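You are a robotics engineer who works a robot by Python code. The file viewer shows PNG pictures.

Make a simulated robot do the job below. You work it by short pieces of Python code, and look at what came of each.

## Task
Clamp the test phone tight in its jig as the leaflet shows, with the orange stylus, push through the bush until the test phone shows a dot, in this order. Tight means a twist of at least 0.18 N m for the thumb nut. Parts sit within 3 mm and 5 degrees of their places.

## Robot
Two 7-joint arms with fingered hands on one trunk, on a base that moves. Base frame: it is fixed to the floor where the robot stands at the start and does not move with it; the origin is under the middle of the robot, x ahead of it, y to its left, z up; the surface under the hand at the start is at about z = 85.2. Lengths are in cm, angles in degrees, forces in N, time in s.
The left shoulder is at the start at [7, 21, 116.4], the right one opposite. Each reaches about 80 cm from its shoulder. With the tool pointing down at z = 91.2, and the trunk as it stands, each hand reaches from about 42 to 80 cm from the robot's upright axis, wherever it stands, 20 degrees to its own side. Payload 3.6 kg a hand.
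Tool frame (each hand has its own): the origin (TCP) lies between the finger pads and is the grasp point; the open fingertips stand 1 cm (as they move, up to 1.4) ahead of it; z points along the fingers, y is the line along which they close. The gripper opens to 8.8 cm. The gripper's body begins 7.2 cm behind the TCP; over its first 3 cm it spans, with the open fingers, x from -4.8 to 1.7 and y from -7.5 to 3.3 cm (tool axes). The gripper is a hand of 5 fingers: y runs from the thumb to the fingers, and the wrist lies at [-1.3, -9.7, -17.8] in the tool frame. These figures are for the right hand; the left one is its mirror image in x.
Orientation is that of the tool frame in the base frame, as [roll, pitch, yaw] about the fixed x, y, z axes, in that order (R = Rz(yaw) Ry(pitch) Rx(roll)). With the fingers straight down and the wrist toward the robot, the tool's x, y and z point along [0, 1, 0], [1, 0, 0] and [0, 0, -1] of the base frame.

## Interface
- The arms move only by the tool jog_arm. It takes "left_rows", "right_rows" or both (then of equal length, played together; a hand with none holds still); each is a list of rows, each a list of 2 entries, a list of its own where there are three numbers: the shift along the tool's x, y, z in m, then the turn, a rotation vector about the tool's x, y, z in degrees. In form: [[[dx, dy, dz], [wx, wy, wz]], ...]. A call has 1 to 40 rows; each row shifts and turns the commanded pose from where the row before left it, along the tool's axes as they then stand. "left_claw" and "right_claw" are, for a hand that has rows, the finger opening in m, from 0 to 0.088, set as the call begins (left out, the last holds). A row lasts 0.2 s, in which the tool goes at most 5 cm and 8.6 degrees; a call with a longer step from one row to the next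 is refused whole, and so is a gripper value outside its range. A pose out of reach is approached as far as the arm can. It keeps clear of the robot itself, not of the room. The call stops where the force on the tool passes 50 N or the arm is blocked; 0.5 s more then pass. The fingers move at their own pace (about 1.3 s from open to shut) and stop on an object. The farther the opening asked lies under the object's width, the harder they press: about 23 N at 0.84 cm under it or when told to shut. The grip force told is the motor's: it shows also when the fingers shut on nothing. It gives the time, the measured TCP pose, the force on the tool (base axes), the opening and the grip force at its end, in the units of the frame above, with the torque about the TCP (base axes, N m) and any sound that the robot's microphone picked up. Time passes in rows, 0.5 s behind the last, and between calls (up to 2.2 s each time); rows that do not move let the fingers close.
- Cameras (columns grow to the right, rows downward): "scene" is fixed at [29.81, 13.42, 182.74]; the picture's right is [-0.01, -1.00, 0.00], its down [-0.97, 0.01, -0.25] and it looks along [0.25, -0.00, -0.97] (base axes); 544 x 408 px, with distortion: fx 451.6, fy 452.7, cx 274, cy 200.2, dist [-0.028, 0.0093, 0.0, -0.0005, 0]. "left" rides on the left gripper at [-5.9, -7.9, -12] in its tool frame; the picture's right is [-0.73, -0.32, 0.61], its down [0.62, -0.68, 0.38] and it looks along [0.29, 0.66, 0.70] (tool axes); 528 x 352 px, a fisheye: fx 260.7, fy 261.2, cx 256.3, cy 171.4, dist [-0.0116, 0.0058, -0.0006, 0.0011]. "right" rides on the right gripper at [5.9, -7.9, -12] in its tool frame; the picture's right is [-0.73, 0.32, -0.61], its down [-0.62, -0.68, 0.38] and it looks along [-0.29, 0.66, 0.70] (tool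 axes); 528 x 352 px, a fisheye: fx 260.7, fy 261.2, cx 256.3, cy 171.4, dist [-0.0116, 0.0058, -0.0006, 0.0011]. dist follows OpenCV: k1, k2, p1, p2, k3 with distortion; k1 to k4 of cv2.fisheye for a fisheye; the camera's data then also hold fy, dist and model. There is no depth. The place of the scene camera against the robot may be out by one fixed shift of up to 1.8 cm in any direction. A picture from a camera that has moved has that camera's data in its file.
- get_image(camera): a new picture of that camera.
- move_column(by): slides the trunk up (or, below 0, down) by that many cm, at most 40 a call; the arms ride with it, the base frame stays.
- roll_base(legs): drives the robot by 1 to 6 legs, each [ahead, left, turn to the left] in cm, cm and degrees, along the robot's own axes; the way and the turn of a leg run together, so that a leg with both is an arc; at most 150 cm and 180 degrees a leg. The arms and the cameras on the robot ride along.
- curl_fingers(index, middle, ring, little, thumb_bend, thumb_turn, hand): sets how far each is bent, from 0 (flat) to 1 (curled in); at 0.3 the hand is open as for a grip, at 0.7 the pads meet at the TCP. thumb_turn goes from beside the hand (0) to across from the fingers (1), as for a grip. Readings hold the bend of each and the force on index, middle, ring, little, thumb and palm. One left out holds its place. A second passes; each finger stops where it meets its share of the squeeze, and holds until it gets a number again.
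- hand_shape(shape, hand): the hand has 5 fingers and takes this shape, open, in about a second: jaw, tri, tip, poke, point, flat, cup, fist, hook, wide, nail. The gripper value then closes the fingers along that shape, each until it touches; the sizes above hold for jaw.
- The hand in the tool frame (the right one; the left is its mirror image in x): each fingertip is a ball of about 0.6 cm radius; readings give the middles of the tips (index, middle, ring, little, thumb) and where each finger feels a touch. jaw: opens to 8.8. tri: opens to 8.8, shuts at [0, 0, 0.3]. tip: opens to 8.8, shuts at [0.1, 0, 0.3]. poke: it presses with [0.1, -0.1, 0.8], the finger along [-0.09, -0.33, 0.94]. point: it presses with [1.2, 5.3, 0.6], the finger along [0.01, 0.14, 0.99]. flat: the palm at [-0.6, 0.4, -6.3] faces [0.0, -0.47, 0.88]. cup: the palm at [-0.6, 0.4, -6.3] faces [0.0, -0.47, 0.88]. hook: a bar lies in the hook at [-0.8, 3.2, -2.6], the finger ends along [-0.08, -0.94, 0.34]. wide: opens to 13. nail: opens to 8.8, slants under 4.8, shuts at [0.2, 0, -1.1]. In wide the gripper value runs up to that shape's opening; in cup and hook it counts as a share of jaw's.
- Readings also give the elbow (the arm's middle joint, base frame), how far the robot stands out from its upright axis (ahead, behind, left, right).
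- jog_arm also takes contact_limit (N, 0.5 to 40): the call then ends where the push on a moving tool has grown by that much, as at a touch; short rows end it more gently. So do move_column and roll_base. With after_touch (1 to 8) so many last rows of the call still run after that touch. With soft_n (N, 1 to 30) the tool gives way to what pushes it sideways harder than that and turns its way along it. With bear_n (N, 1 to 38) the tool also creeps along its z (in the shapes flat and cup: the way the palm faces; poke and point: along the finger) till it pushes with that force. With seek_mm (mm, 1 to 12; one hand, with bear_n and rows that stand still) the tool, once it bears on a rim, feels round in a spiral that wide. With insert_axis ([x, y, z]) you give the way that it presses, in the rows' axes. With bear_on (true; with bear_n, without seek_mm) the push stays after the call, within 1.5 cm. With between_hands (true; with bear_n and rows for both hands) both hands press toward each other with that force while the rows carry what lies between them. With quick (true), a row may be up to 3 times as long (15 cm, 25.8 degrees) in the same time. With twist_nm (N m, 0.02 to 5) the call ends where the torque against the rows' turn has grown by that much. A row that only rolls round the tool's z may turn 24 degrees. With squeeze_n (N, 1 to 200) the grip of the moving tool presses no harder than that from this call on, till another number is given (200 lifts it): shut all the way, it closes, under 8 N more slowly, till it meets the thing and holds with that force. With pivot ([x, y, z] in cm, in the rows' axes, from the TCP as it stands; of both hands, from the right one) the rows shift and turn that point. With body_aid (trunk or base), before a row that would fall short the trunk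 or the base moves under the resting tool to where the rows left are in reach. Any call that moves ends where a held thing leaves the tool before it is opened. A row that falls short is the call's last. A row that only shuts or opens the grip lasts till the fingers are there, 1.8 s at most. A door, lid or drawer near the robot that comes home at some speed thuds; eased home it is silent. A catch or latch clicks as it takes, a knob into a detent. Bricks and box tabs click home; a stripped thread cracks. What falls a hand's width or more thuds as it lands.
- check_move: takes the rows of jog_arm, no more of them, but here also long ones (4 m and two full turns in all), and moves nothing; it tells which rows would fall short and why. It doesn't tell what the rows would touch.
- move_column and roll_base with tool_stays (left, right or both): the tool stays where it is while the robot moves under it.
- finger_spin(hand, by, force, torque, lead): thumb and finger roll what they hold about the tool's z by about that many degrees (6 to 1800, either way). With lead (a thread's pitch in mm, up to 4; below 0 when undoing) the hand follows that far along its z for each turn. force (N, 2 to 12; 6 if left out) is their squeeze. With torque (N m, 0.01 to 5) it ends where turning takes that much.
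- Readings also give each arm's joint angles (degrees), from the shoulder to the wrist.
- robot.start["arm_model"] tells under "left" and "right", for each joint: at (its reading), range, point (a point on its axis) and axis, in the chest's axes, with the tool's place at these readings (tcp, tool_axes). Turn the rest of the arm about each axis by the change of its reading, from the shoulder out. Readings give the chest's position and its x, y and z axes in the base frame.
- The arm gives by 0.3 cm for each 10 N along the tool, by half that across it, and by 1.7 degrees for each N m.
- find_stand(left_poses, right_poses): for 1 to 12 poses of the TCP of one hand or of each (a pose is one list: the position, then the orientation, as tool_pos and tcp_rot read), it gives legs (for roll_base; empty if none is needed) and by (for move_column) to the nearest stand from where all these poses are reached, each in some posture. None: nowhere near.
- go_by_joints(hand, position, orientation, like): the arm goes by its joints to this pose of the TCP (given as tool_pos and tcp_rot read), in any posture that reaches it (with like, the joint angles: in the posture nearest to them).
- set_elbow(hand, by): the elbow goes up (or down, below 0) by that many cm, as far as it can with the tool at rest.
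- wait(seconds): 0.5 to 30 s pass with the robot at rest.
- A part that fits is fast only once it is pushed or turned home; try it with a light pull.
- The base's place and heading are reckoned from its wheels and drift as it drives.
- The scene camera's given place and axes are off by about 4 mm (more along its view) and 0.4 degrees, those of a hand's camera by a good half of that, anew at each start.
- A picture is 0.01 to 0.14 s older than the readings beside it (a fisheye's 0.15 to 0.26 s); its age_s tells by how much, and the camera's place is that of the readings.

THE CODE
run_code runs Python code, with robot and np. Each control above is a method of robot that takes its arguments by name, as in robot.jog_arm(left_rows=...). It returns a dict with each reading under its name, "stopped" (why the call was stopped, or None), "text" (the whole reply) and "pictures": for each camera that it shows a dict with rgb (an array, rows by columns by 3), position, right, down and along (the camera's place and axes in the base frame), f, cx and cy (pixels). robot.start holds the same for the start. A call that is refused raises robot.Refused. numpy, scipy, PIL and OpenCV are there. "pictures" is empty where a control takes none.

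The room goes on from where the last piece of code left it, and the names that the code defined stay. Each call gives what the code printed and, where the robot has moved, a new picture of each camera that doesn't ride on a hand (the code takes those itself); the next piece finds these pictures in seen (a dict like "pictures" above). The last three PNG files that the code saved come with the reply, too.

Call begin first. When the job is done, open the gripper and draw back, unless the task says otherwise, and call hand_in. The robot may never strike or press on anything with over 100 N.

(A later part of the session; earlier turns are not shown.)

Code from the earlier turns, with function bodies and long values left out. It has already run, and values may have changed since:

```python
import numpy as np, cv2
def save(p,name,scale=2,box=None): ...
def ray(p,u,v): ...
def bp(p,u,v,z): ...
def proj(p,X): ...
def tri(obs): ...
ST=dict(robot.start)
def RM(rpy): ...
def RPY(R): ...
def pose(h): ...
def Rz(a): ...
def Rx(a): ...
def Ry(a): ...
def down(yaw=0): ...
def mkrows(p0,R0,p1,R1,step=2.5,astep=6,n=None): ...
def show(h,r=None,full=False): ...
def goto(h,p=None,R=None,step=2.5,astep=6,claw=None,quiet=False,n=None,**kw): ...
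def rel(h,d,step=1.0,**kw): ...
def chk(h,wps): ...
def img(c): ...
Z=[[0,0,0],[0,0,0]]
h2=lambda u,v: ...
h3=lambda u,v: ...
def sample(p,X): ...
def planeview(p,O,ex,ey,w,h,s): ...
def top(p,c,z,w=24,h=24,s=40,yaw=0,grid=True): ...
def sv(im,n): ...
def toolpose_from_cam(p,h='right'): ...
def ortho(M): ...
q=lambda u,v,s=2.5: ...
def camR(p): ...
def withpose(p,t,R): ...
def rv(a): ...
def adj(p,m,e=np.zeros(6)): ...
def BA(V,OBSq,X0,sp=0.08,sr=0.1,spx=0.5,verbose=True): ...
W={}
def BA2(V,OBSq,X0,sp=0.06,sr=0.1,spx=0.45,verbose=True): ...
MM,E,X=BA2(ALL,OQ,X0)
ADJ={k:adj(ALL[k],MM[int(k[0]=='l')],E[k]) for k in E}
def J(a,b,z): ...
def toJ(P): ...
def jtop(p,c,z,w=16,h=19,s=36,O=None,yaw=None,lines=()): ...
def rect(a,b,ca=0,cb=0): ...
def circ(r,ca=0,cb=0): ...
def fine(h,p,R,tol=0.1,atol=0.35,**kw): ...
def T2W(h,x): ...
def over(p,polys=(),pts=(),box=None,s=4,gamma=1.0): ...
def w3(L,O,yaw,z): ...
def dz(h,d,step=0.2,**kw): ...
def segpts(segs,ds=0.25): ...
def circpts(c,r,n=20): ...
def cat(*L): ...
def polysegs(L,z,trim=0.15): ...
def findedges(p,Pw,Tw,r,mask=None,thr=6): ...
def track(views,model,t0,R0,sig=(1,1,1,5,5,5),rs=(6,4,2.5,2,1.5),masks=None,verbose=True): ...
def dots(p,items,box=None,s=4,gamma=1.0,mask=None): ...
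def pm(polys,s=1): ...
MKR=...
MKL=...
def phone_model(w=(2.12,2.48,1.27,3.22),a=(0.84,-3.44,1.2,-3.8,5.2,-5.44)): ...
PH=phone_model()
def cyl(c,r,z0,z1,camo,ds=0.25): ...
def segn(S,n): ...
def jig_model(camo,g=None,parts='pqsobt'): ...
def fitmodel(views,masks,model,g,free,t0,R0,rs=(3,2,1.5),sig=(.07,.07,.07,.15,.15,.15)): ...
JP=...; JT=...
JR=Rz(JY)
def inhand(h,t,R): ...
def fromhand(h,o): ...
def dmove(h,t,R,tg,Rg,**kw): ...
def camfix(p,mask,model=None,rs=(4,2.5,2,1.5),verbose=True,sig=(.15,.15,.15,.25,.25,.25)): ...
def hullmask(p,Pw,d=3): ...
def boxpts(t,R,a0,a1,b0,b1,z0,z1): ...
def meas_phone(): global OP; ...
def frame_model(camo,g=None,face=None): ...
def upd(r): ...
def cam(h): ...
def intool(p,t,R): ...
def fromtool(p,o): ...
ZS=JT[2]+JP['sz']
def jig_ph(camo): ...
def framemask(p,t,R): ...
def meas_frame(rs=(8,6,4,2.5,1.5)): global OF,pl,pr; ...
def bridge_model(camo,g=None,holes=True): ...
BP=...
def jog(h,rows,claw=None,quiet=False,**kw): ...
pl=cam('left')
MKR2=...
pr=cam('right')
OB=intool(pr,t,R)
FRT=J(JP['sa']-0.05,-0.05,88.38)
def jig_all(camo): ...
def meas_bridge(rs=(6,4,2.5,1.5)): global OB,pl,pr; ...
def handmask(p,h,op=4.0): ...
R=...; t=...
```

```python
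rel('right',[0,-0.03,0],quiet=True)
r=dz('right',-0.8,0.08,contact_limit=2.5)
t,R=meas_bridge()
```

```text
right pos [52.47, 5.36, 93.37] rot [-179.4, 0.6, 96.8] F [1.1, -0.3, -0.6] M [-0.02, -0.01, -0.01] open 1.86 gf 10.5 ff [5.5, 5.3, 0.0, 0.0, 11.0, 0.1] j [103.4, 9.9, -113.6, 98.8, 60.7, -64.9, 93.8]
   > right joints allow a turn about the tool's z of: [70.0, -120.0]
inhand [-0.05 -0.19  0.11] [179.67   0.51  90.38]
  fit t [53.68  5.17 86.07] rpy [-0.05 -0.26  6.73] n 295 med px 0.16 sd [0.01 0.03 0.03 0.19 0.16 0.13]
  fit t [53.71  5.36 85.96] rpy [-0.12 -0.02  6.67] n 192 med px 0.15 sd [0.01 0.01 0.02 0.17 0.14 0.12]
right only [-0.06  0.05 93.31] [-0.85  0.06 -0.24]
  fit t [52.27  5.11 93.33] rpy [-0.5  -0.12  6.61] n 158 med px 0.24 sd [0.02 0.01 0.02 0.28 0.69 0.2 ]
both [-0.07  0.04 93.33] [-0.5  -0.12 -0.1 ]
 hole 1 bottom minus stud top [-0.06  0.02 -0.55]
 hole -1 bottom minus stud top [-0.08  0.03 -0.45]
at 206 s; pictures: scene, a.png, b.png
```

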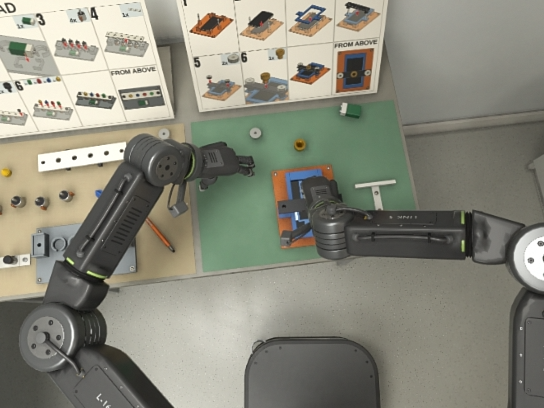

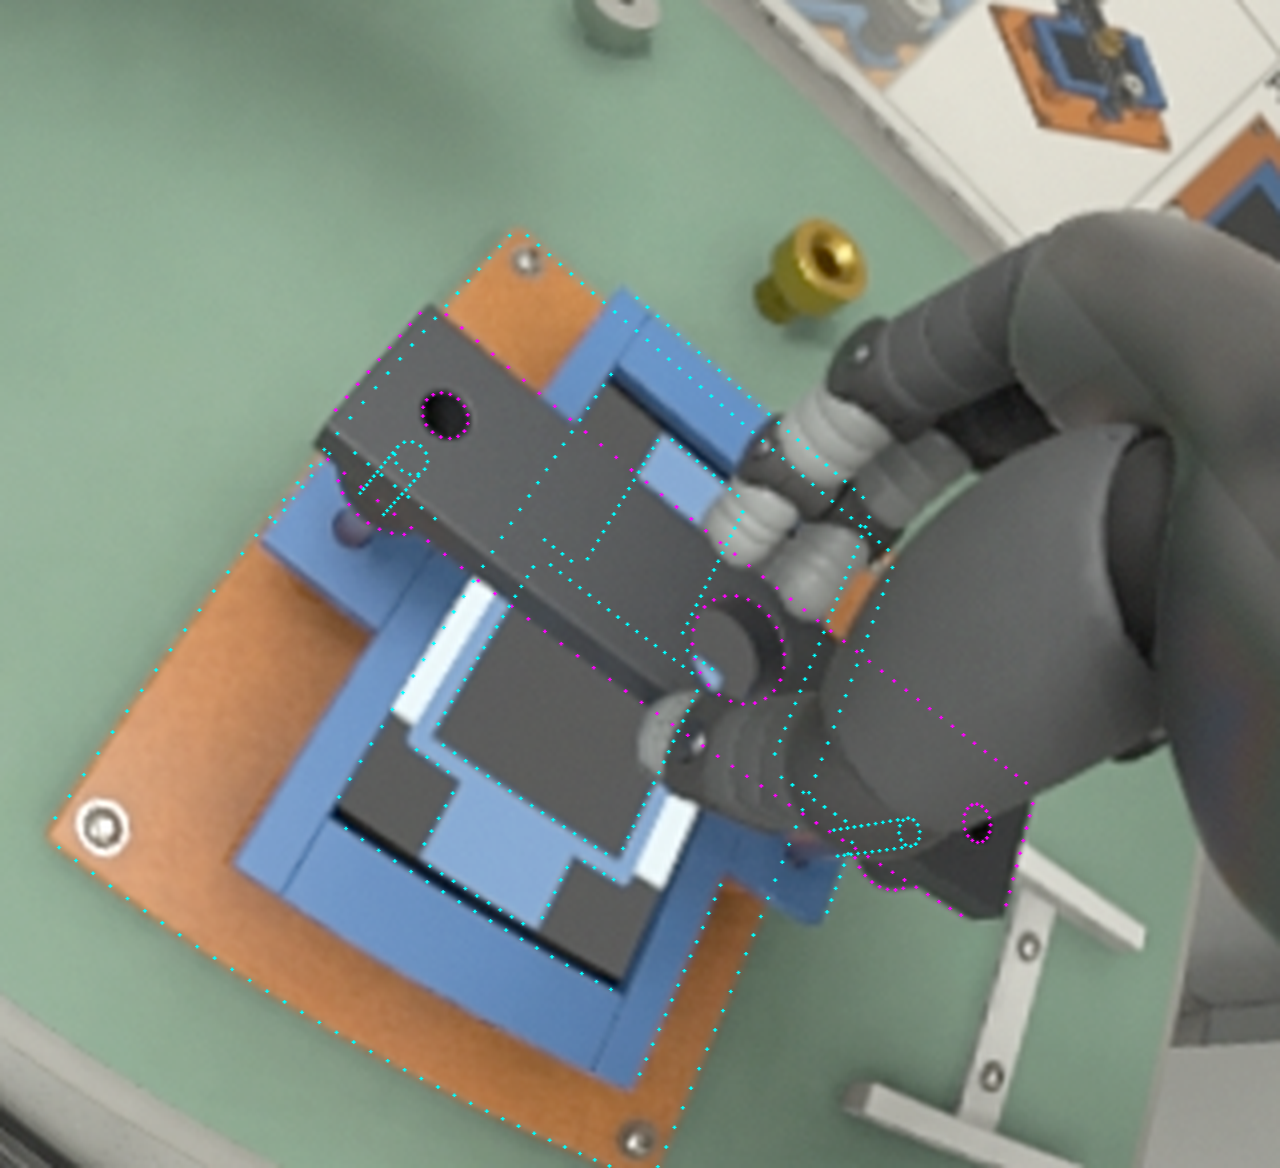

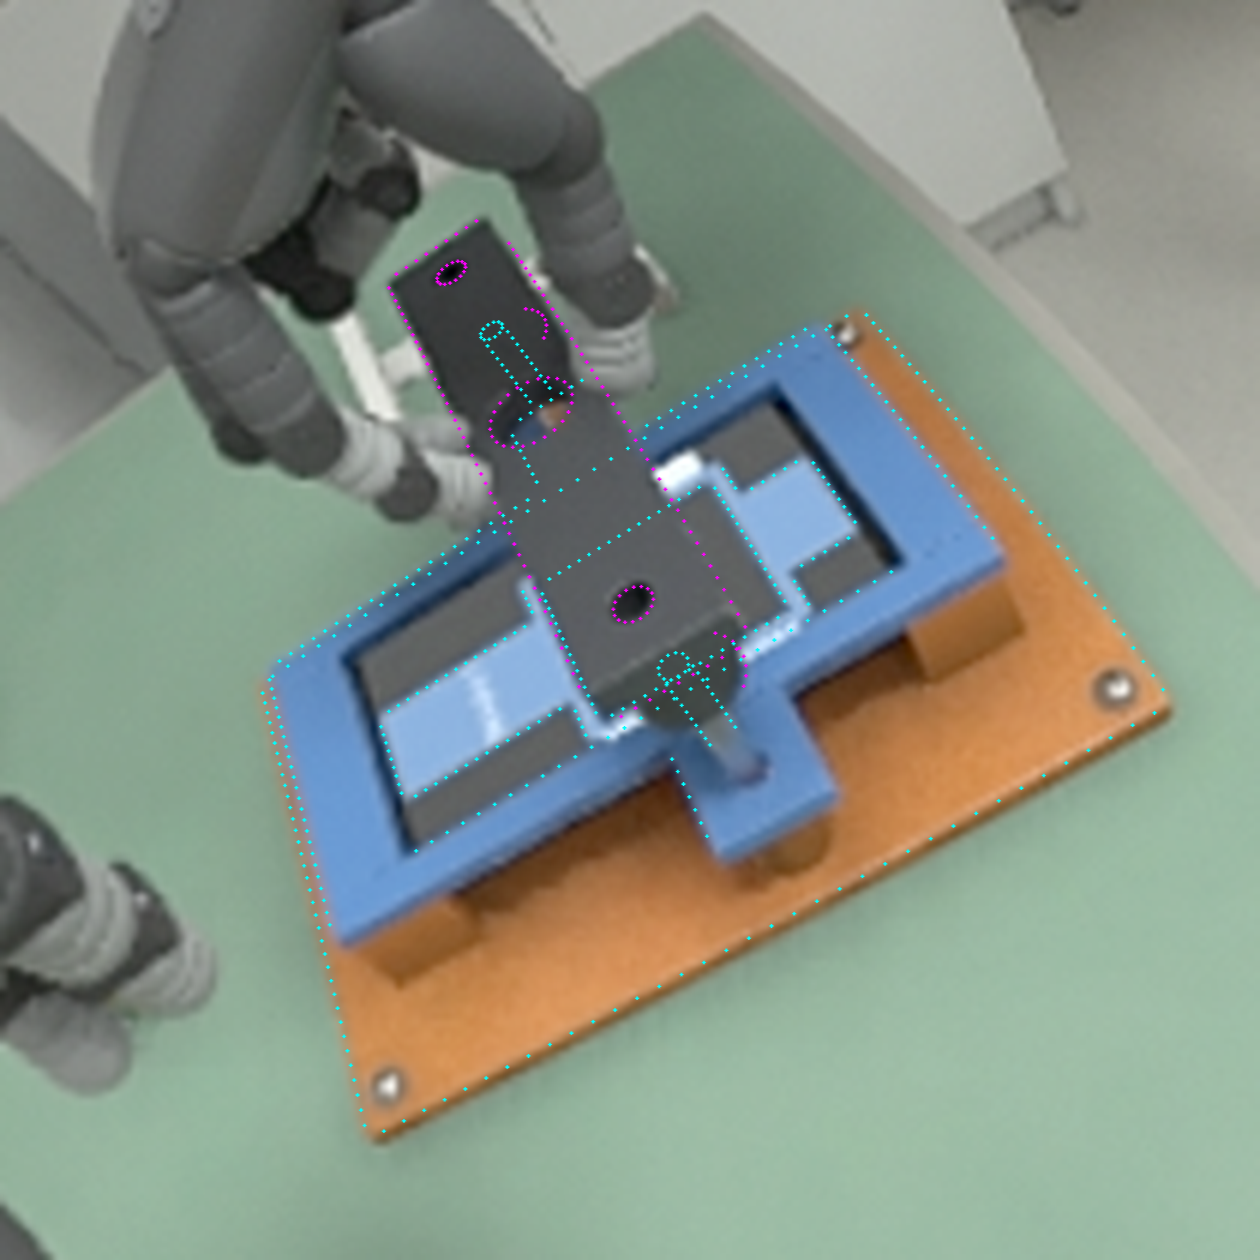

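```python
rel('right',[0.05,0,-0.2],quiet=True)
r=dz('right',-1.8,0.15,contact_limit=3.5)
if not r['stopped']: r=dz('right',-1.2,0.1,contact_limit=3.5)
t,R=meas_bridge()
```

```text
right pos [52.53, 5.11, 91.37] rot [-179.5, 0.6, 96.8] F [0.6, 2.2, 0.7] M [0.05, -0.01, 0.0] open 1.73 gf 10.0 ff [6.0, 4.6, 0.0, 0.0, 10.3, 0.1] j [101.0, 9.7, -114.7, 98.3, 57.7, -64.2, 95.1]
   > right joints allow a turn about the tool's z of: [70.0, -50.0]
right pos [52.5, 5.32, 90.69] rot [-179.3, 0.5, 96.8] F [-0.1, -0.6, 1.5] M [0.01, -0.04, 0.0] open 2.08 gf 10.0 ff [5.3, 4.9, 0.1, 0.0, 10.5, 0.0] j [100.0, 9.5, -114.9, 97.8, 56.8, -64.1, 95.3] STOPPED: stopped in row 12 (right hand): the force on the tool changed by as much as was asked; the commanded pose now lies on the row's line, as far along as the tool got
   > right joints allow a turn about the tool's z of: [70.0, -50.0]
   > stopped in row 12 (right hand): the force on the tool changed by as much as was asked; the commanded pose now lies on the row's line, as far along as the tool got
inhand [-0.07 -0.22  0.04] [-179.78    1.01   90.27]
  fit t [53.68  5.18 86.07] rpy [-0.05 -0.24  6.71] n 283 med px 0.17 sd [0.01 0.03 0.03 0.19 0.16 0.14]
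  fit t [53.44  5.32 86.09] rpy [-0.11 -0.05  6.67] n 173 med px 0.17 sd [0.01 0.01 0.02 0.16 0.13 0.1 ]
right only [-0.04 -0.07 90.54] [-0.25 -0.44 -0.16]
  fit t [52.32  5.   90.55] rpy [-0.15 -0.44  6.6 ] n 147 med px 0.19 sd [0.02 0.01 0.02 0.27 0.72 0.2 ]
both [-0.04 -0.07 90.55] [-0.15 -0.44 -0.11]
 hole 1 bottom minus stud top [-0.02 -0.09 -3.3 ]
 hole -1 bottom minus stud top [-0.04 -0.07 -3.27]
at 213 s; pictures: scene, a.png, b.png
```

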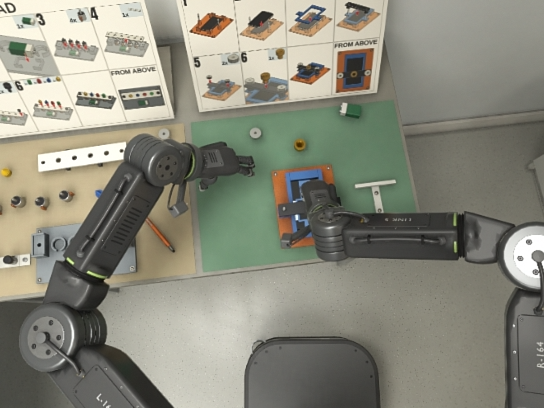

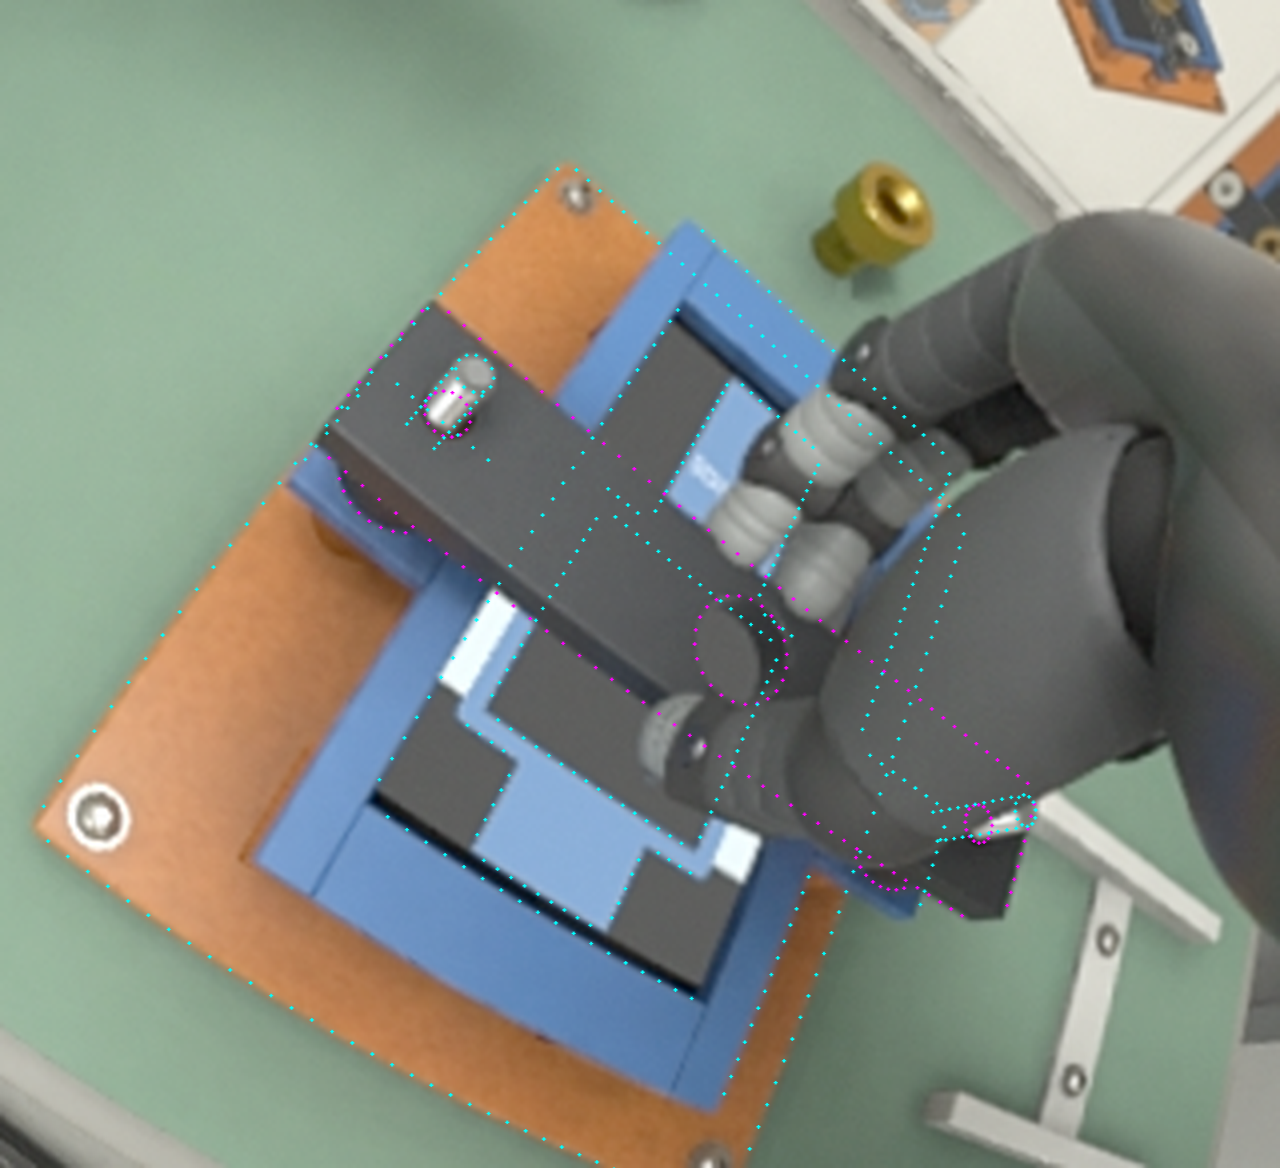

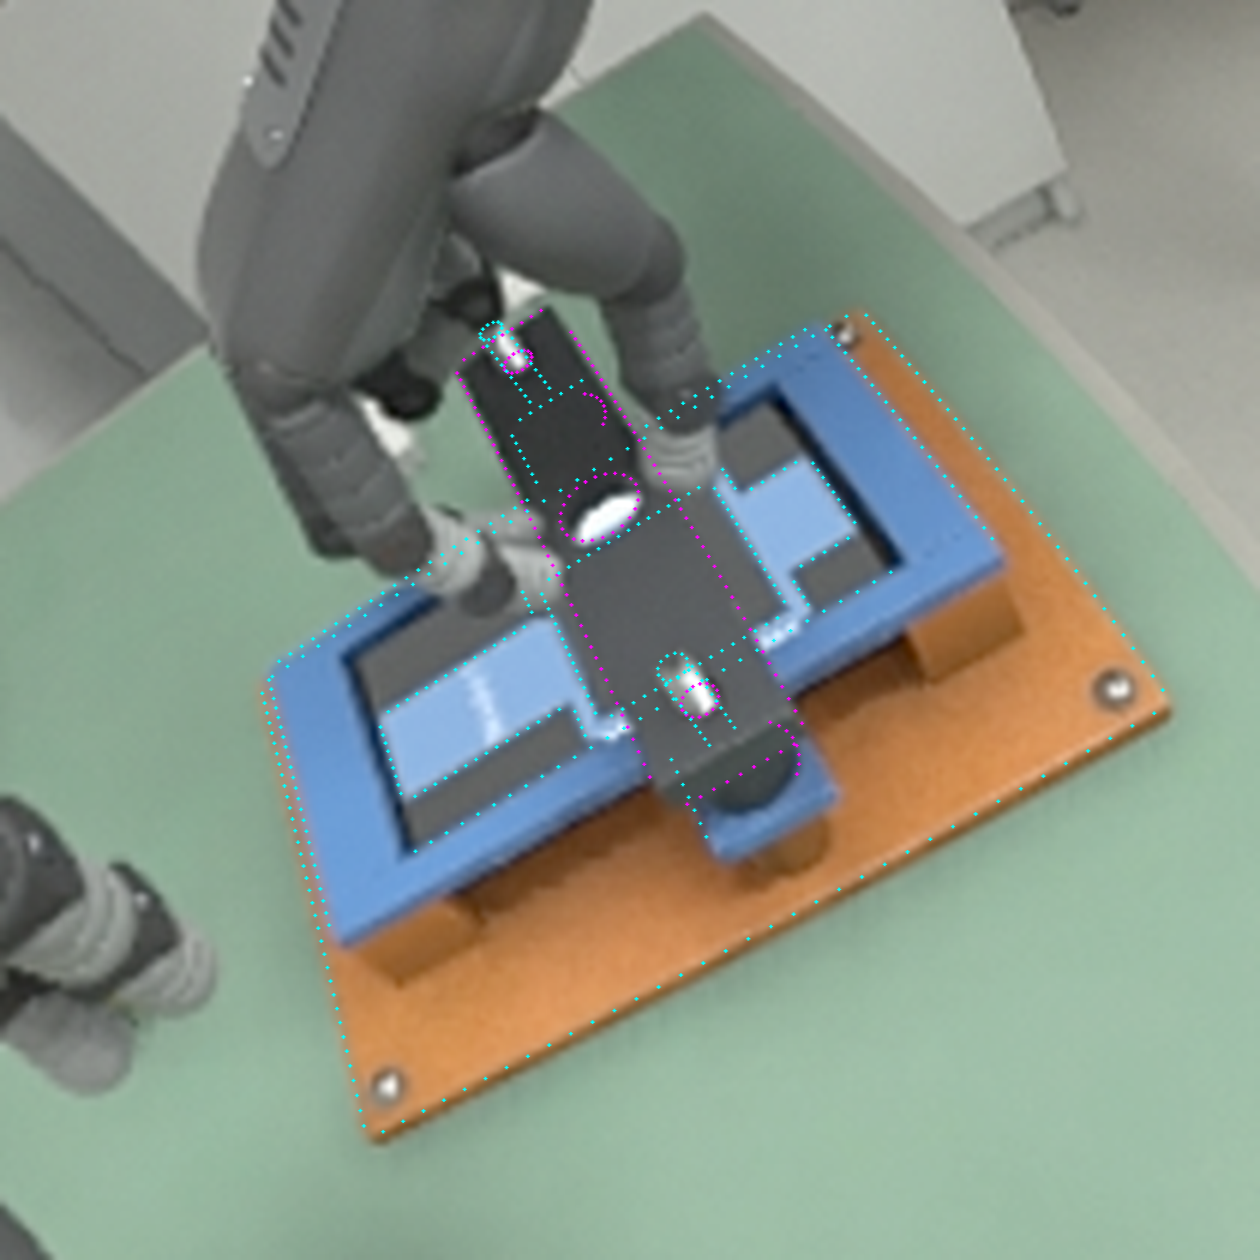

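```python
BRT=t.copy()
r=jog('right',[Z]*3,0.042)
dz('right',2,0.4,contact_limit=4,quiet=True)
dz('right',5,1.0,quiet=True)
goto('right',[55,-12,97],down(60),quiet=True)
upd(robot.hand_shape(shape='tip',hand='left'))
goto('left',[62,22,95],down(-30),quiet=True,claw=0.04)
W['n1']=cam('left')
goto('left',[69,20,92],down(-20))
W['n2']=cam('left')
def around(p,P,r=30):
    u=proj(p,np.array(P,float));return (int(u[0]-r),int(u[1]-r),int(u[0]-r)+2*r,int(u[1]-r)+2*r)
N1=X['nut1']
sv(np.hstack([over(W[k],[w3(circ(1.2),N1,0,N1[2])],box=around(W[k],N1,40),s=9) for k in('n1','n2')]),'a.png')
save(W['n2'],'b.png',2.5)
```

```text
right pos [52.5, 5.33, 90.66] rot [-179.4, 0.5, 96.8] F [0.0, -0.6, 0.2] M [0.02, 0.03, 0.02] open 4.16 gf 0.1 ff [0.0, 0.0, 0.0, 0.0, 0.0, 0.0] j [99.9, 9.5, -114.9, 97.8, 56.8, -64.1, 95.4]
   > right joints allow a turn about the tool's z of: [70.0, -50.0]
left pos [69.0, 20.02, 92.12] rot [180.0, 0.0, 70.3] F [0.7, 0.2, -0.1] M [-0.01, -0.02, 0.02] open 3.93 gf 0.2 ff [0.1, 0.1, 0.0, 0.0, 0.0, 0.0] j [77.9, 35.2, -80.0, 65.7, 72.1, -52.1, 12.7]
   > left joints allow a turn about the tool's z of: [40.0, -90.0]
at 224 s; pictures: scene, a.png, b.png
```

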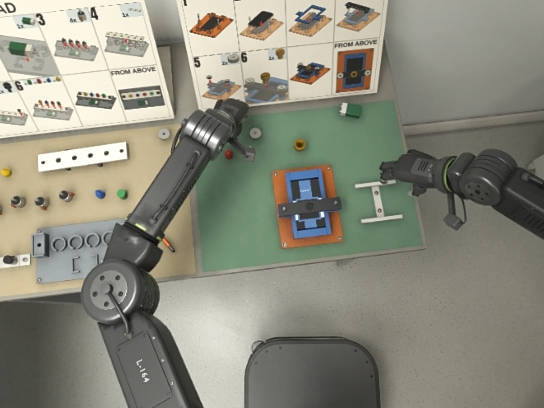

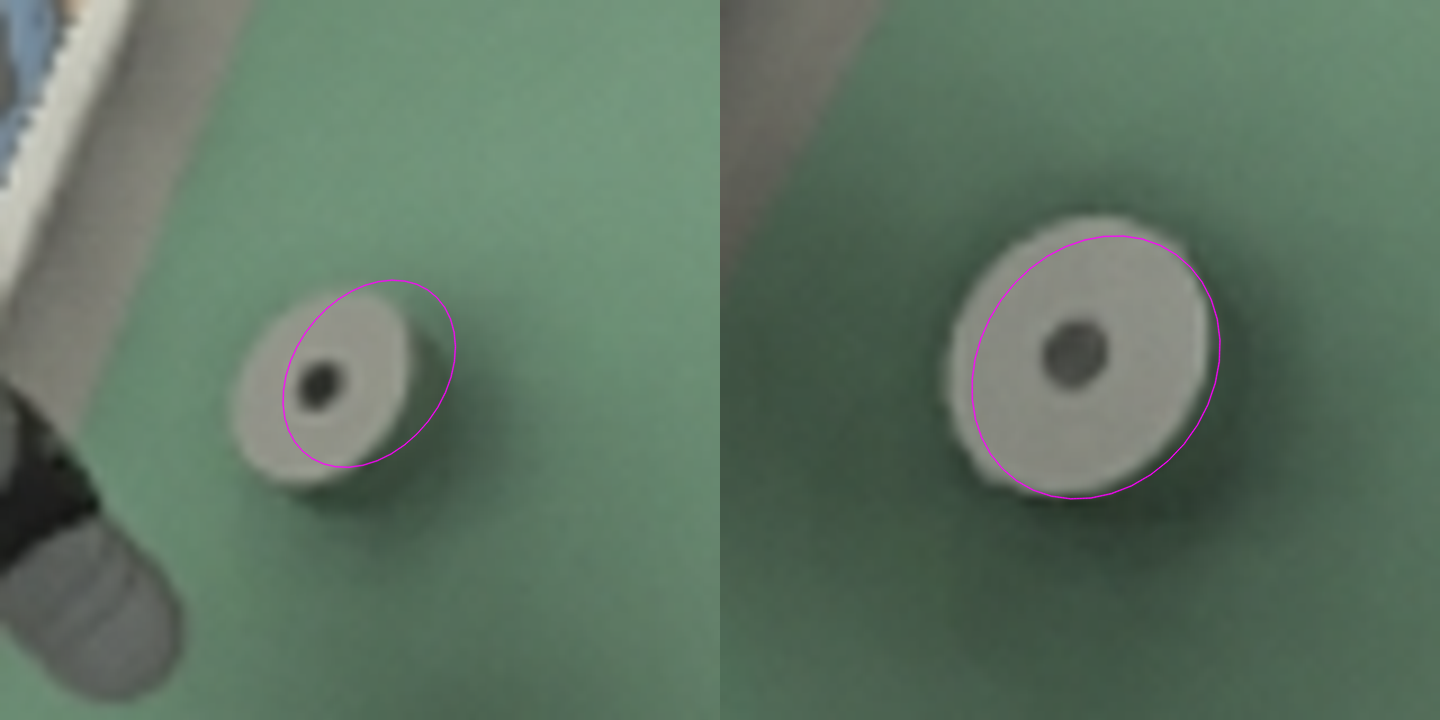

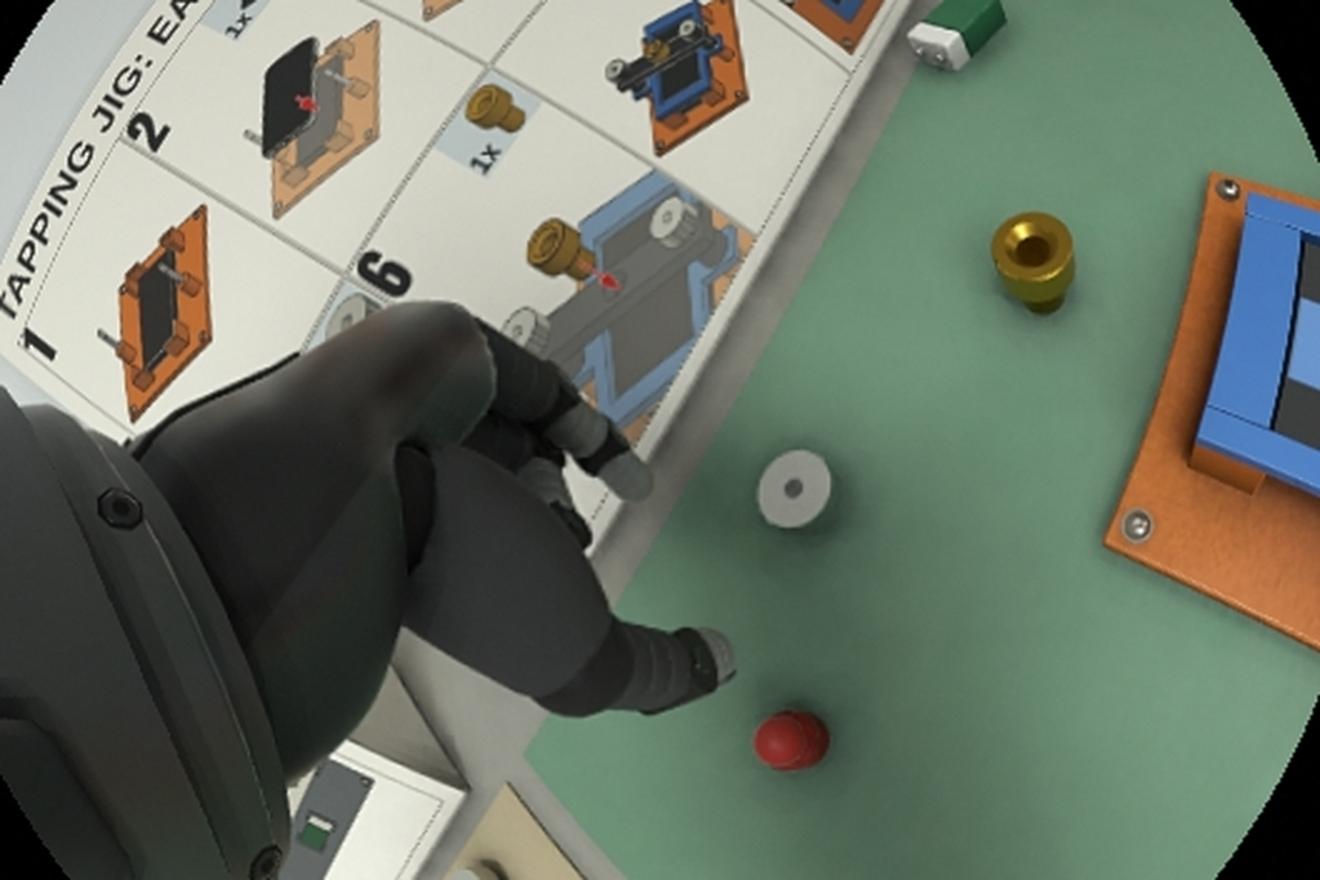

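```python
def arc(c,r,a0,half,n):
    t=a0+np.linspace(-half,half,n)
    return np.array(c)+r*np.stack([np.cos(t),np.sin(t),0*t],1),np.stack([-np.sin(t),np.cos(t),0*t],1)
NP_=dict(r=1.27,hr=0.3,h=1.2)
def nut_model(camo,g=None):
    g=g or NP_;a0=np.arctan2(camo[1],camo[0])
    return cat(circpts([0,0,0],g['r'],36),circpts([0,0,0],g['hr'],14),arc([0,0,-g['h']],g['r'],a0,1.1,14))
ks=['a','b','c','d','e','f','g']
vs=[ADJ[k] for k in ks]+[W['n2'],ADJ['lb']]
NP_,NT,NR,EE=fitmodel(vs,[MKR]*7+[None,MKL],nut_model,NP_,list(NP_),N1.copy(),np.eye(3),rs=(3,2,1.5),sig=(.12,.12,.12,.1,.1,.1))
sv(np.vstack([np.hstack([dots(vs[i],[(nut_model,NT+EE[i,:3],NR)],box=around(vs[i],NT,22),s=10) for i in ii]) for ii in((0,2,3),(4,7,8))]),'a.png')
UP=dict(r=1.3,hr=0.5,fr=0.85,h1=1.4,sr=0.75,h=2.8)
sv(np.hstack([over(p,box=around(p,X['bush']-[0,0,1.3],28),s=9) for p in(W['n2'],ADJ['b'],pr)]),'b.png')
```

```text
{'r': 1.254, 'hr': 0.292, 'h': 1.42} [70.47 16.65 86.75] [ 0.05 -1.33  0.  ]
[[-0.04 -0.02 -0.05 -0.    0.   -0.  ]
 [-0.02 -0.01 -0.04  0.    0.    0.  ]
 [-0.01  0.    0.01  0.   -0.    0.  ]
 [ 0.01  0.01  0.01  0.   -0.    0.  ]
 [ 0.    0.02 -0.02  0.    0.    0.  ]
 [-0.02 -0.03 -0.04 -0.    0.   -0.  ]
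 [-0.06  0.06  0.    0.   -0.    0.  ]
 [ 0.12  0.    0.11 -0.   -0.   -0.  ]
 [ 0.03 -0.03  0.02 -0.   -0.   -0.  ]]
at 224 s; pictures: a.png, b.png
```

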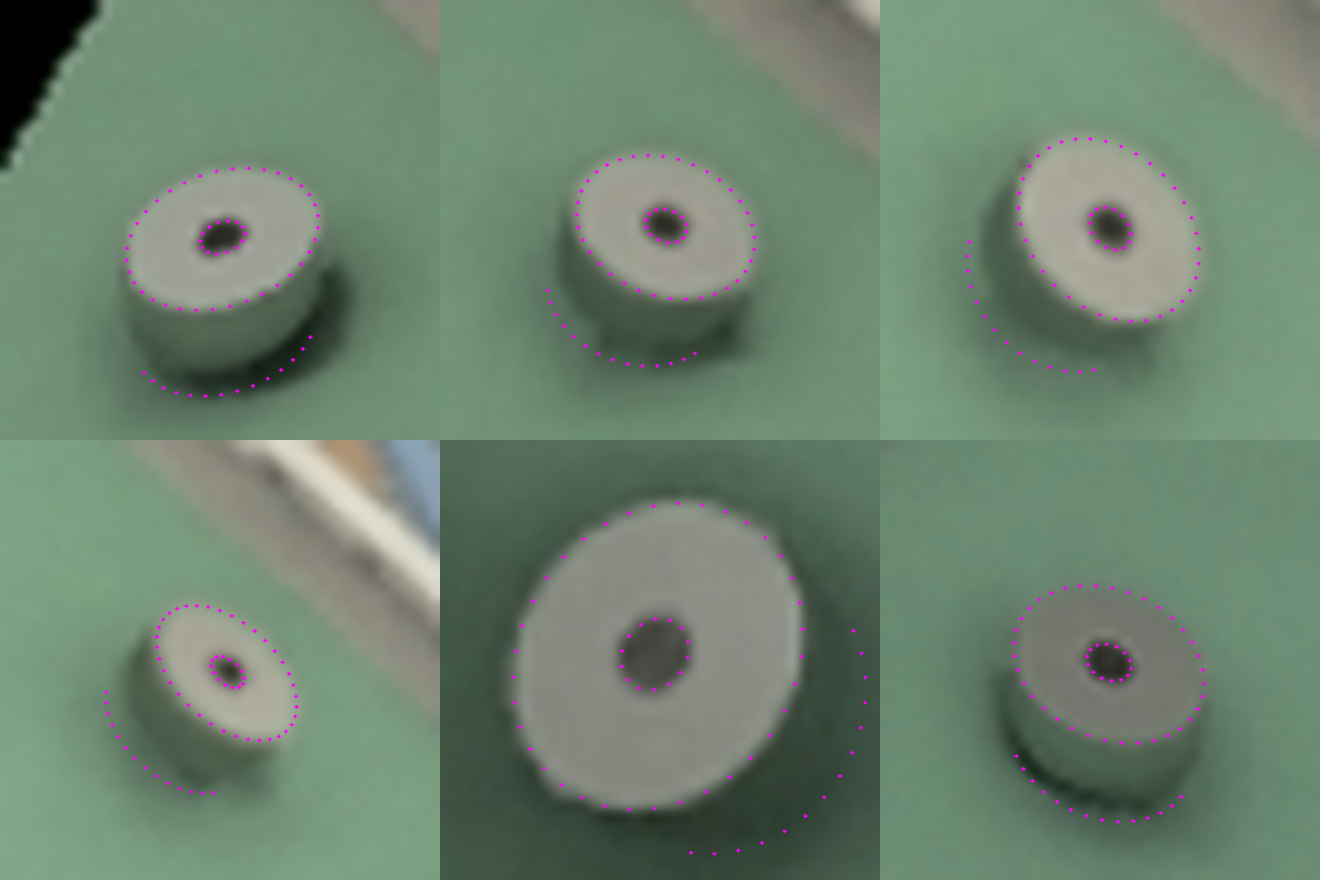

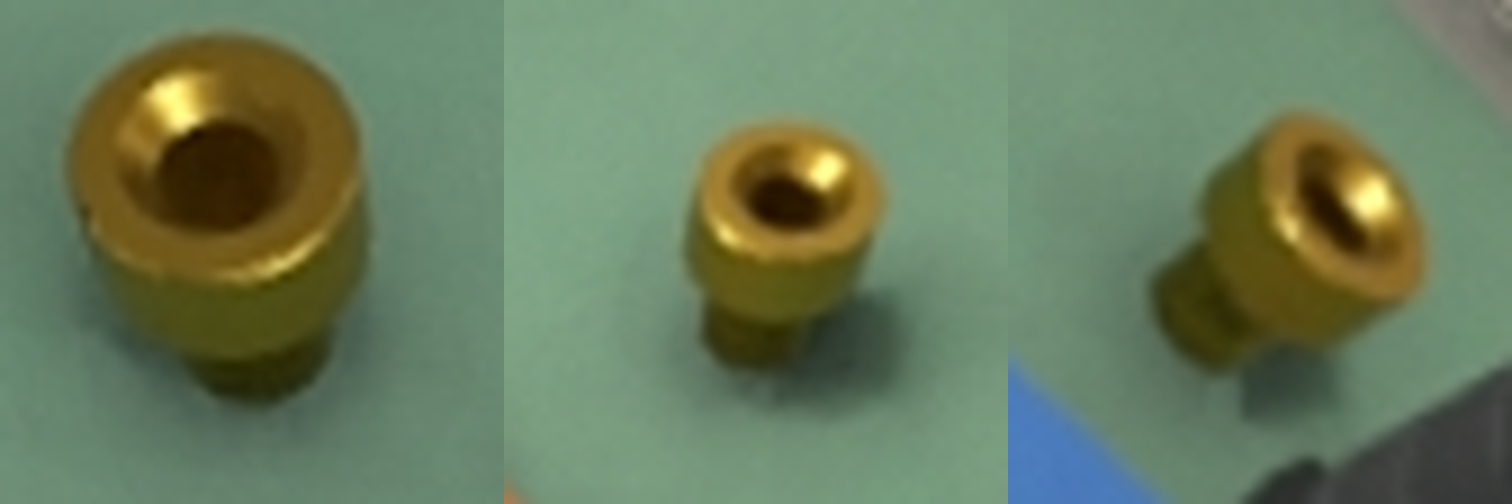

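```python
NP_['h']=1.15
def nut_top(camo): return cat(circpts([0,0,0],NP_['r'],36),circpts([0,0,0],NP_['hr'],14))
def still(h,n=2): return jog(h,[Z]*n,quiet=True)
fine('left',np.array([NT[0],NT[1],88.6]),down(-20),step=1.0);still('left')
pl=cam('left');tp,Rt=pl['tool'];print(ST['left_fingertips'])
t,R=track([pl],nut_top,NT,np.eye(3),sig=(.3,.3,.15,.01,.01,.01));print(intool(pl,t,R)[0])
f=np.array(ST['left_fingertips'])
sv(over(pl,[w3(circ(1.25),t,0,t[2])],[tp+Rt@f[0],tp+Rt@f[4]],box=(220,150,340,300),s=8,gamma=.7),'a.png')
```

```text
left pos [70.37, 16.71, 88.61] rot [-180.0, -0.1, 69.7] F [0.1, 0.4, 0.2] M [0.0, -0.01, -0.01] open 3.93 gf 0.1 ff [0.0, 0.0, 0.0, 0.1, 0.0, 0.1] j [75.2, 27.8, -80.3, 57.5, 70.3, -48.6, 11.8]
   > left joints allow a turn about the tool's z of: [30.0, -80.0]
[[0.04, 2.64, 0.29], [0.85, -0.32, -3.98], [2.13, -0.58, -4.6], [2.93, -0.6, -5.21], [0.0, -2.63, 0.3]]
  fit t [70.5  16.67 86.96] rpy [ 0. -0.  0.] n 49 med px 0.23 sd [0.07 0.02 0.1  0.01 0.01 0.01]
[0.06 0.21 1.8 ]
at 228 s; pictures: scene, a.png
```

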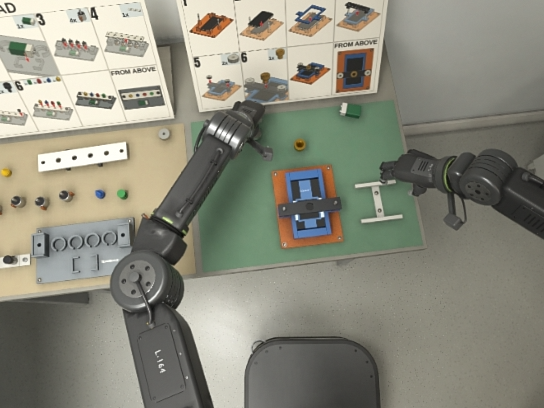

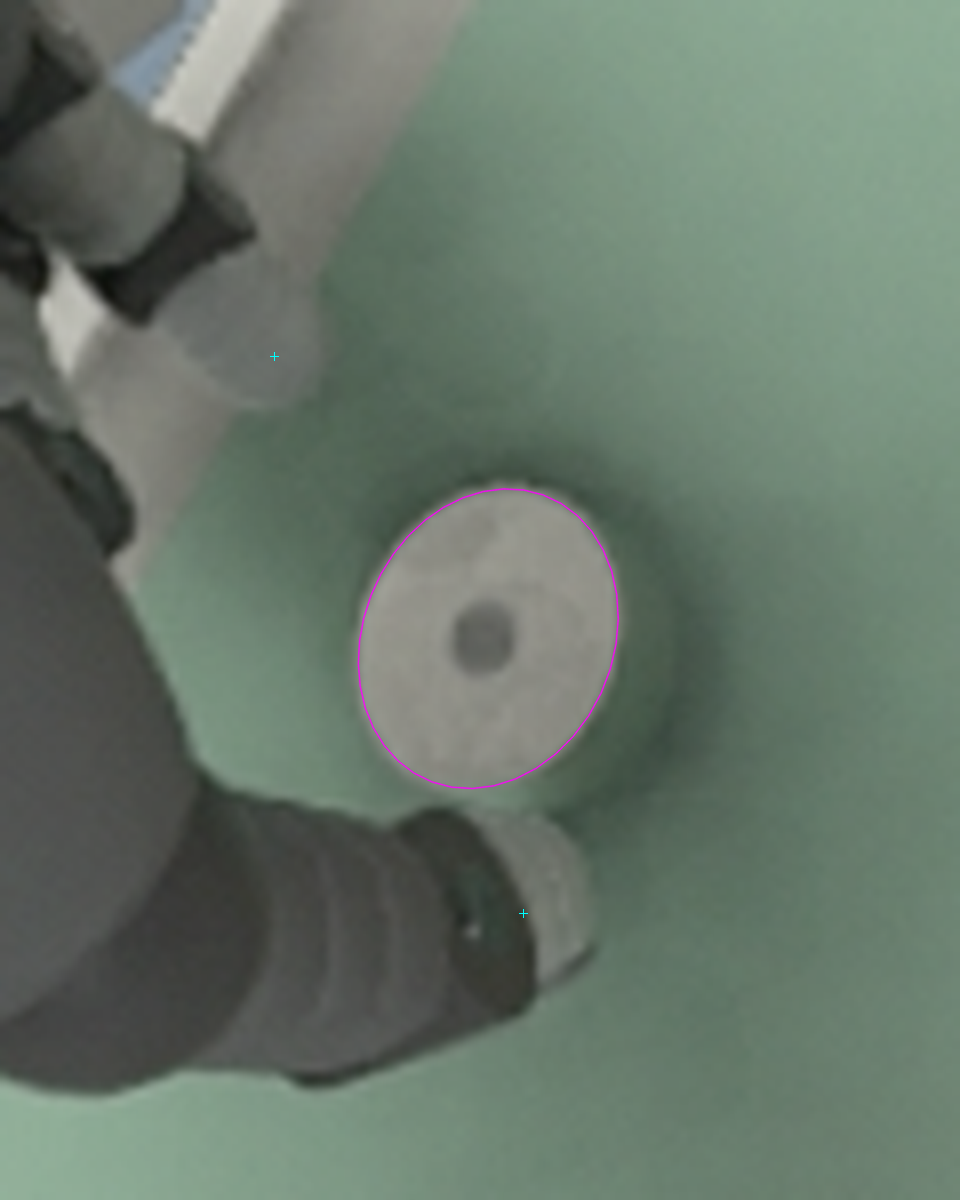

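```python
LB=np.array([0.03,0.19,-0.07])
dz('left',-2.1,0.15,contact_limit=2.5);still('left')
pl=cam('left');t,R=track([pl],nut_top,NT,np.eye(3),sig=(.3,.3,.15,.01,.01,.01),masks=[pm([[(270,235),(300,235),(300,280),(230,280),(230,240)]])]);print(intool(pl,t,R)[0]-LB)
sv(over(pl,[w3(circ(1.25),t,0,t[2])],box=(220,150,340,300),s=8,gamma=.7),'a.png')
```

```text
left pos [70.41, 16.72, 86.52] rot [-180.0, -0.1, 69.7] F [0.5, -0.1, 0.2] M [0.0, 0.01, -0.01] open 3.93 gf 0.1 ff [0.0, 0.0, 0.0, 0.0, 0.0, 0.0] j [73.2, 27.0, -80.1, 55.4, 69.9, -46.5, 10.6]
   > left joints allow a turn about the tool's z of: [30.0, -80.0]
  fit t [70.45 16.76 86.92] rpy [ 0. -0.  0.] n 39 med px 0.33 sd [0.1  0.03 0.11 0.01 0.01 0.01]
[-0.08  0.09 -0.12]
at 232 s; pictures: scene, a.png
```

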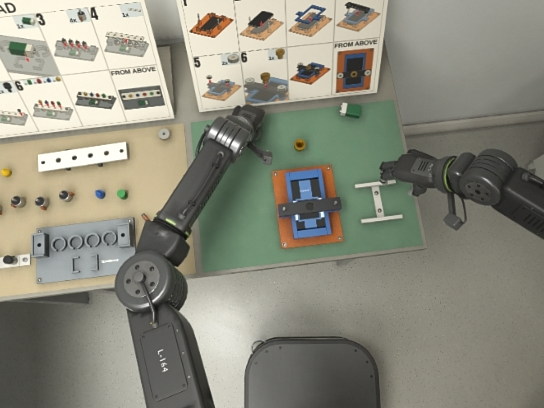

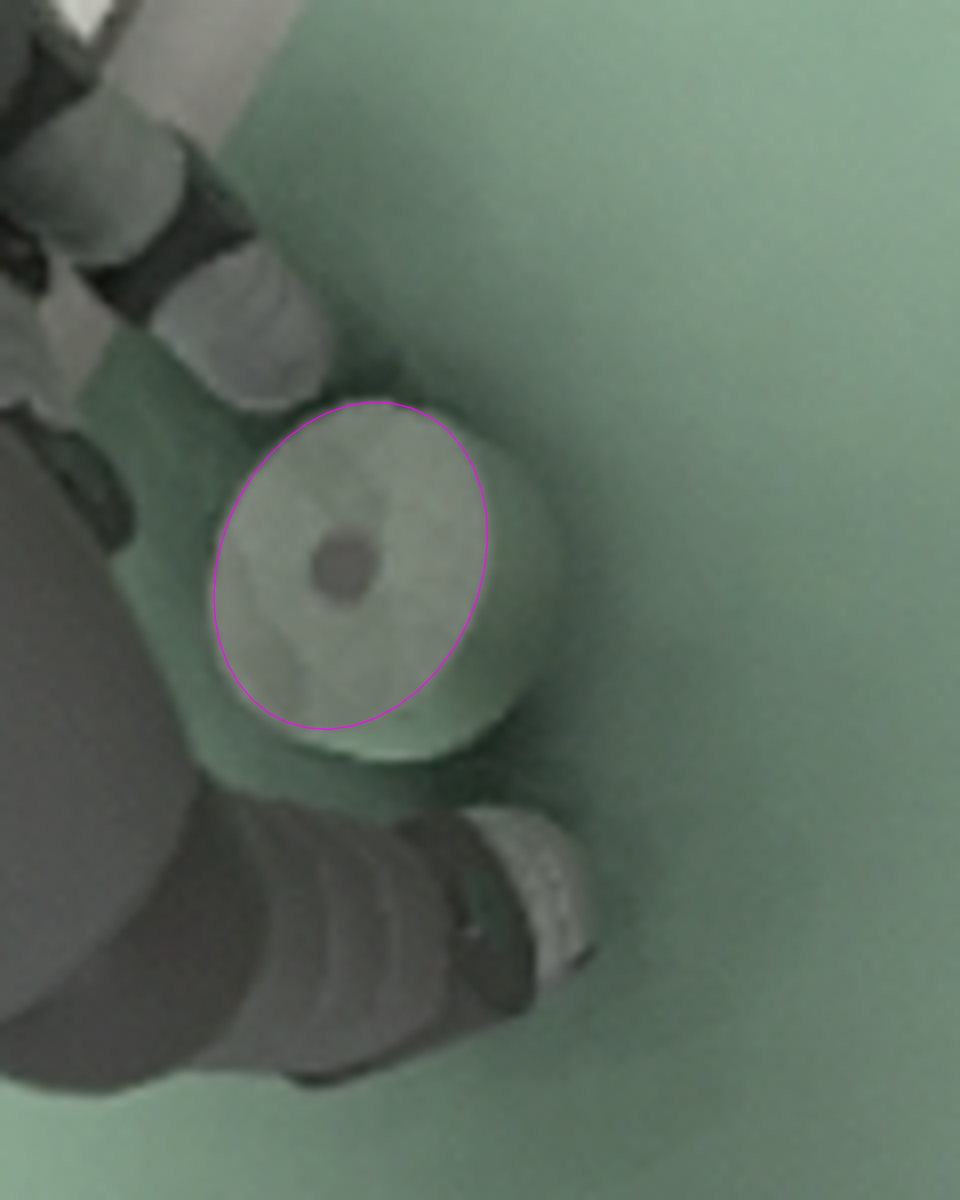

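```python
r=jog('left',[Z]*2,0.0,squeeze_n=7)
r=jog('left',[Z]*2);print(ST['left_fingertips'],ST.get('left_touch'))
p1=cam('left')
dz('left',2,0.4);still('left');print(ST['left_fingertips'],ST.get('left_touch'))
pl=cam('left')
sv(np.hstack([over(p,box=(220,160,320,290),s=8,gamma=.7) for p in(p1,pl)]),'a.png')
```

```text
left pos [70.37, 16.71, 86.52] rot [180.0, -0.1, 69.6] F [0.5, -0.6, -0.3] M [0.0, -0.03, 0.03] open 2.16 gf 7.3 ff [6.6, 0.0, 0.0, 0.0, 6.7, 0.0] j [73.2, 27.1, -80.1, 55.7, 69.8, -46.5, 10.8]
   > left joints allow a turn about the tool's z of: [30.0, -80.0]
left pos [70.37, 16.71, 86.52] rot [180.0, -0.1, 69.6] F [0.1, -0.5, -0.7] M [0.0, 0.01, 0.0] open 2.16 gf 7.0 ff [6.6, 0.1, 0.0, 0.1, 6.8, 0.1] j [73.2, 27.1, -80.1, 55.7, 69.8, -46.5, 10.8]
   > left joints allow a turn about the tool's z of: [30.0, -80.0]
[[-0.07, 1.69, 0.29], [0.65, -0.22, -4.95], [2.12, -0.6, -5.38], [3.18, -0.6, -5.83], [-0.02, -1.64, 0.2]] [[-0.08, 1.35, 0.34], None, None, None, [-0.09, -1.2, 0.2]]
left pos [70.33, 16.76, 88.41] rot [180.0, -0.1, 69.7] F [0.3, -0.5, -0.8] M [0.0, -0.01, -0.04] open 2.16 gf 7.4 ff [6.6, 0.1, 0.0, 0.1, 6.5, 0.0] j [76.7, 28.1, -82.9, 57.8, 72.0, -47.8, 12.5]
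   > left joints allow a turn about the tool's z of: [30.0, -80.0]
[[0.02, 1.74, 0.33], [0.66, -0.19, -5.01], [2.14, -0.4, -5.58], [3.08, -0.35, -5.85], [-0.07, -1.59, 0.17]] [[-0.09, 1.3, 0.35], None, None, None, [-0.26, -1.25, 0.22]]
at 236 s; pictures: scene, a.png
```

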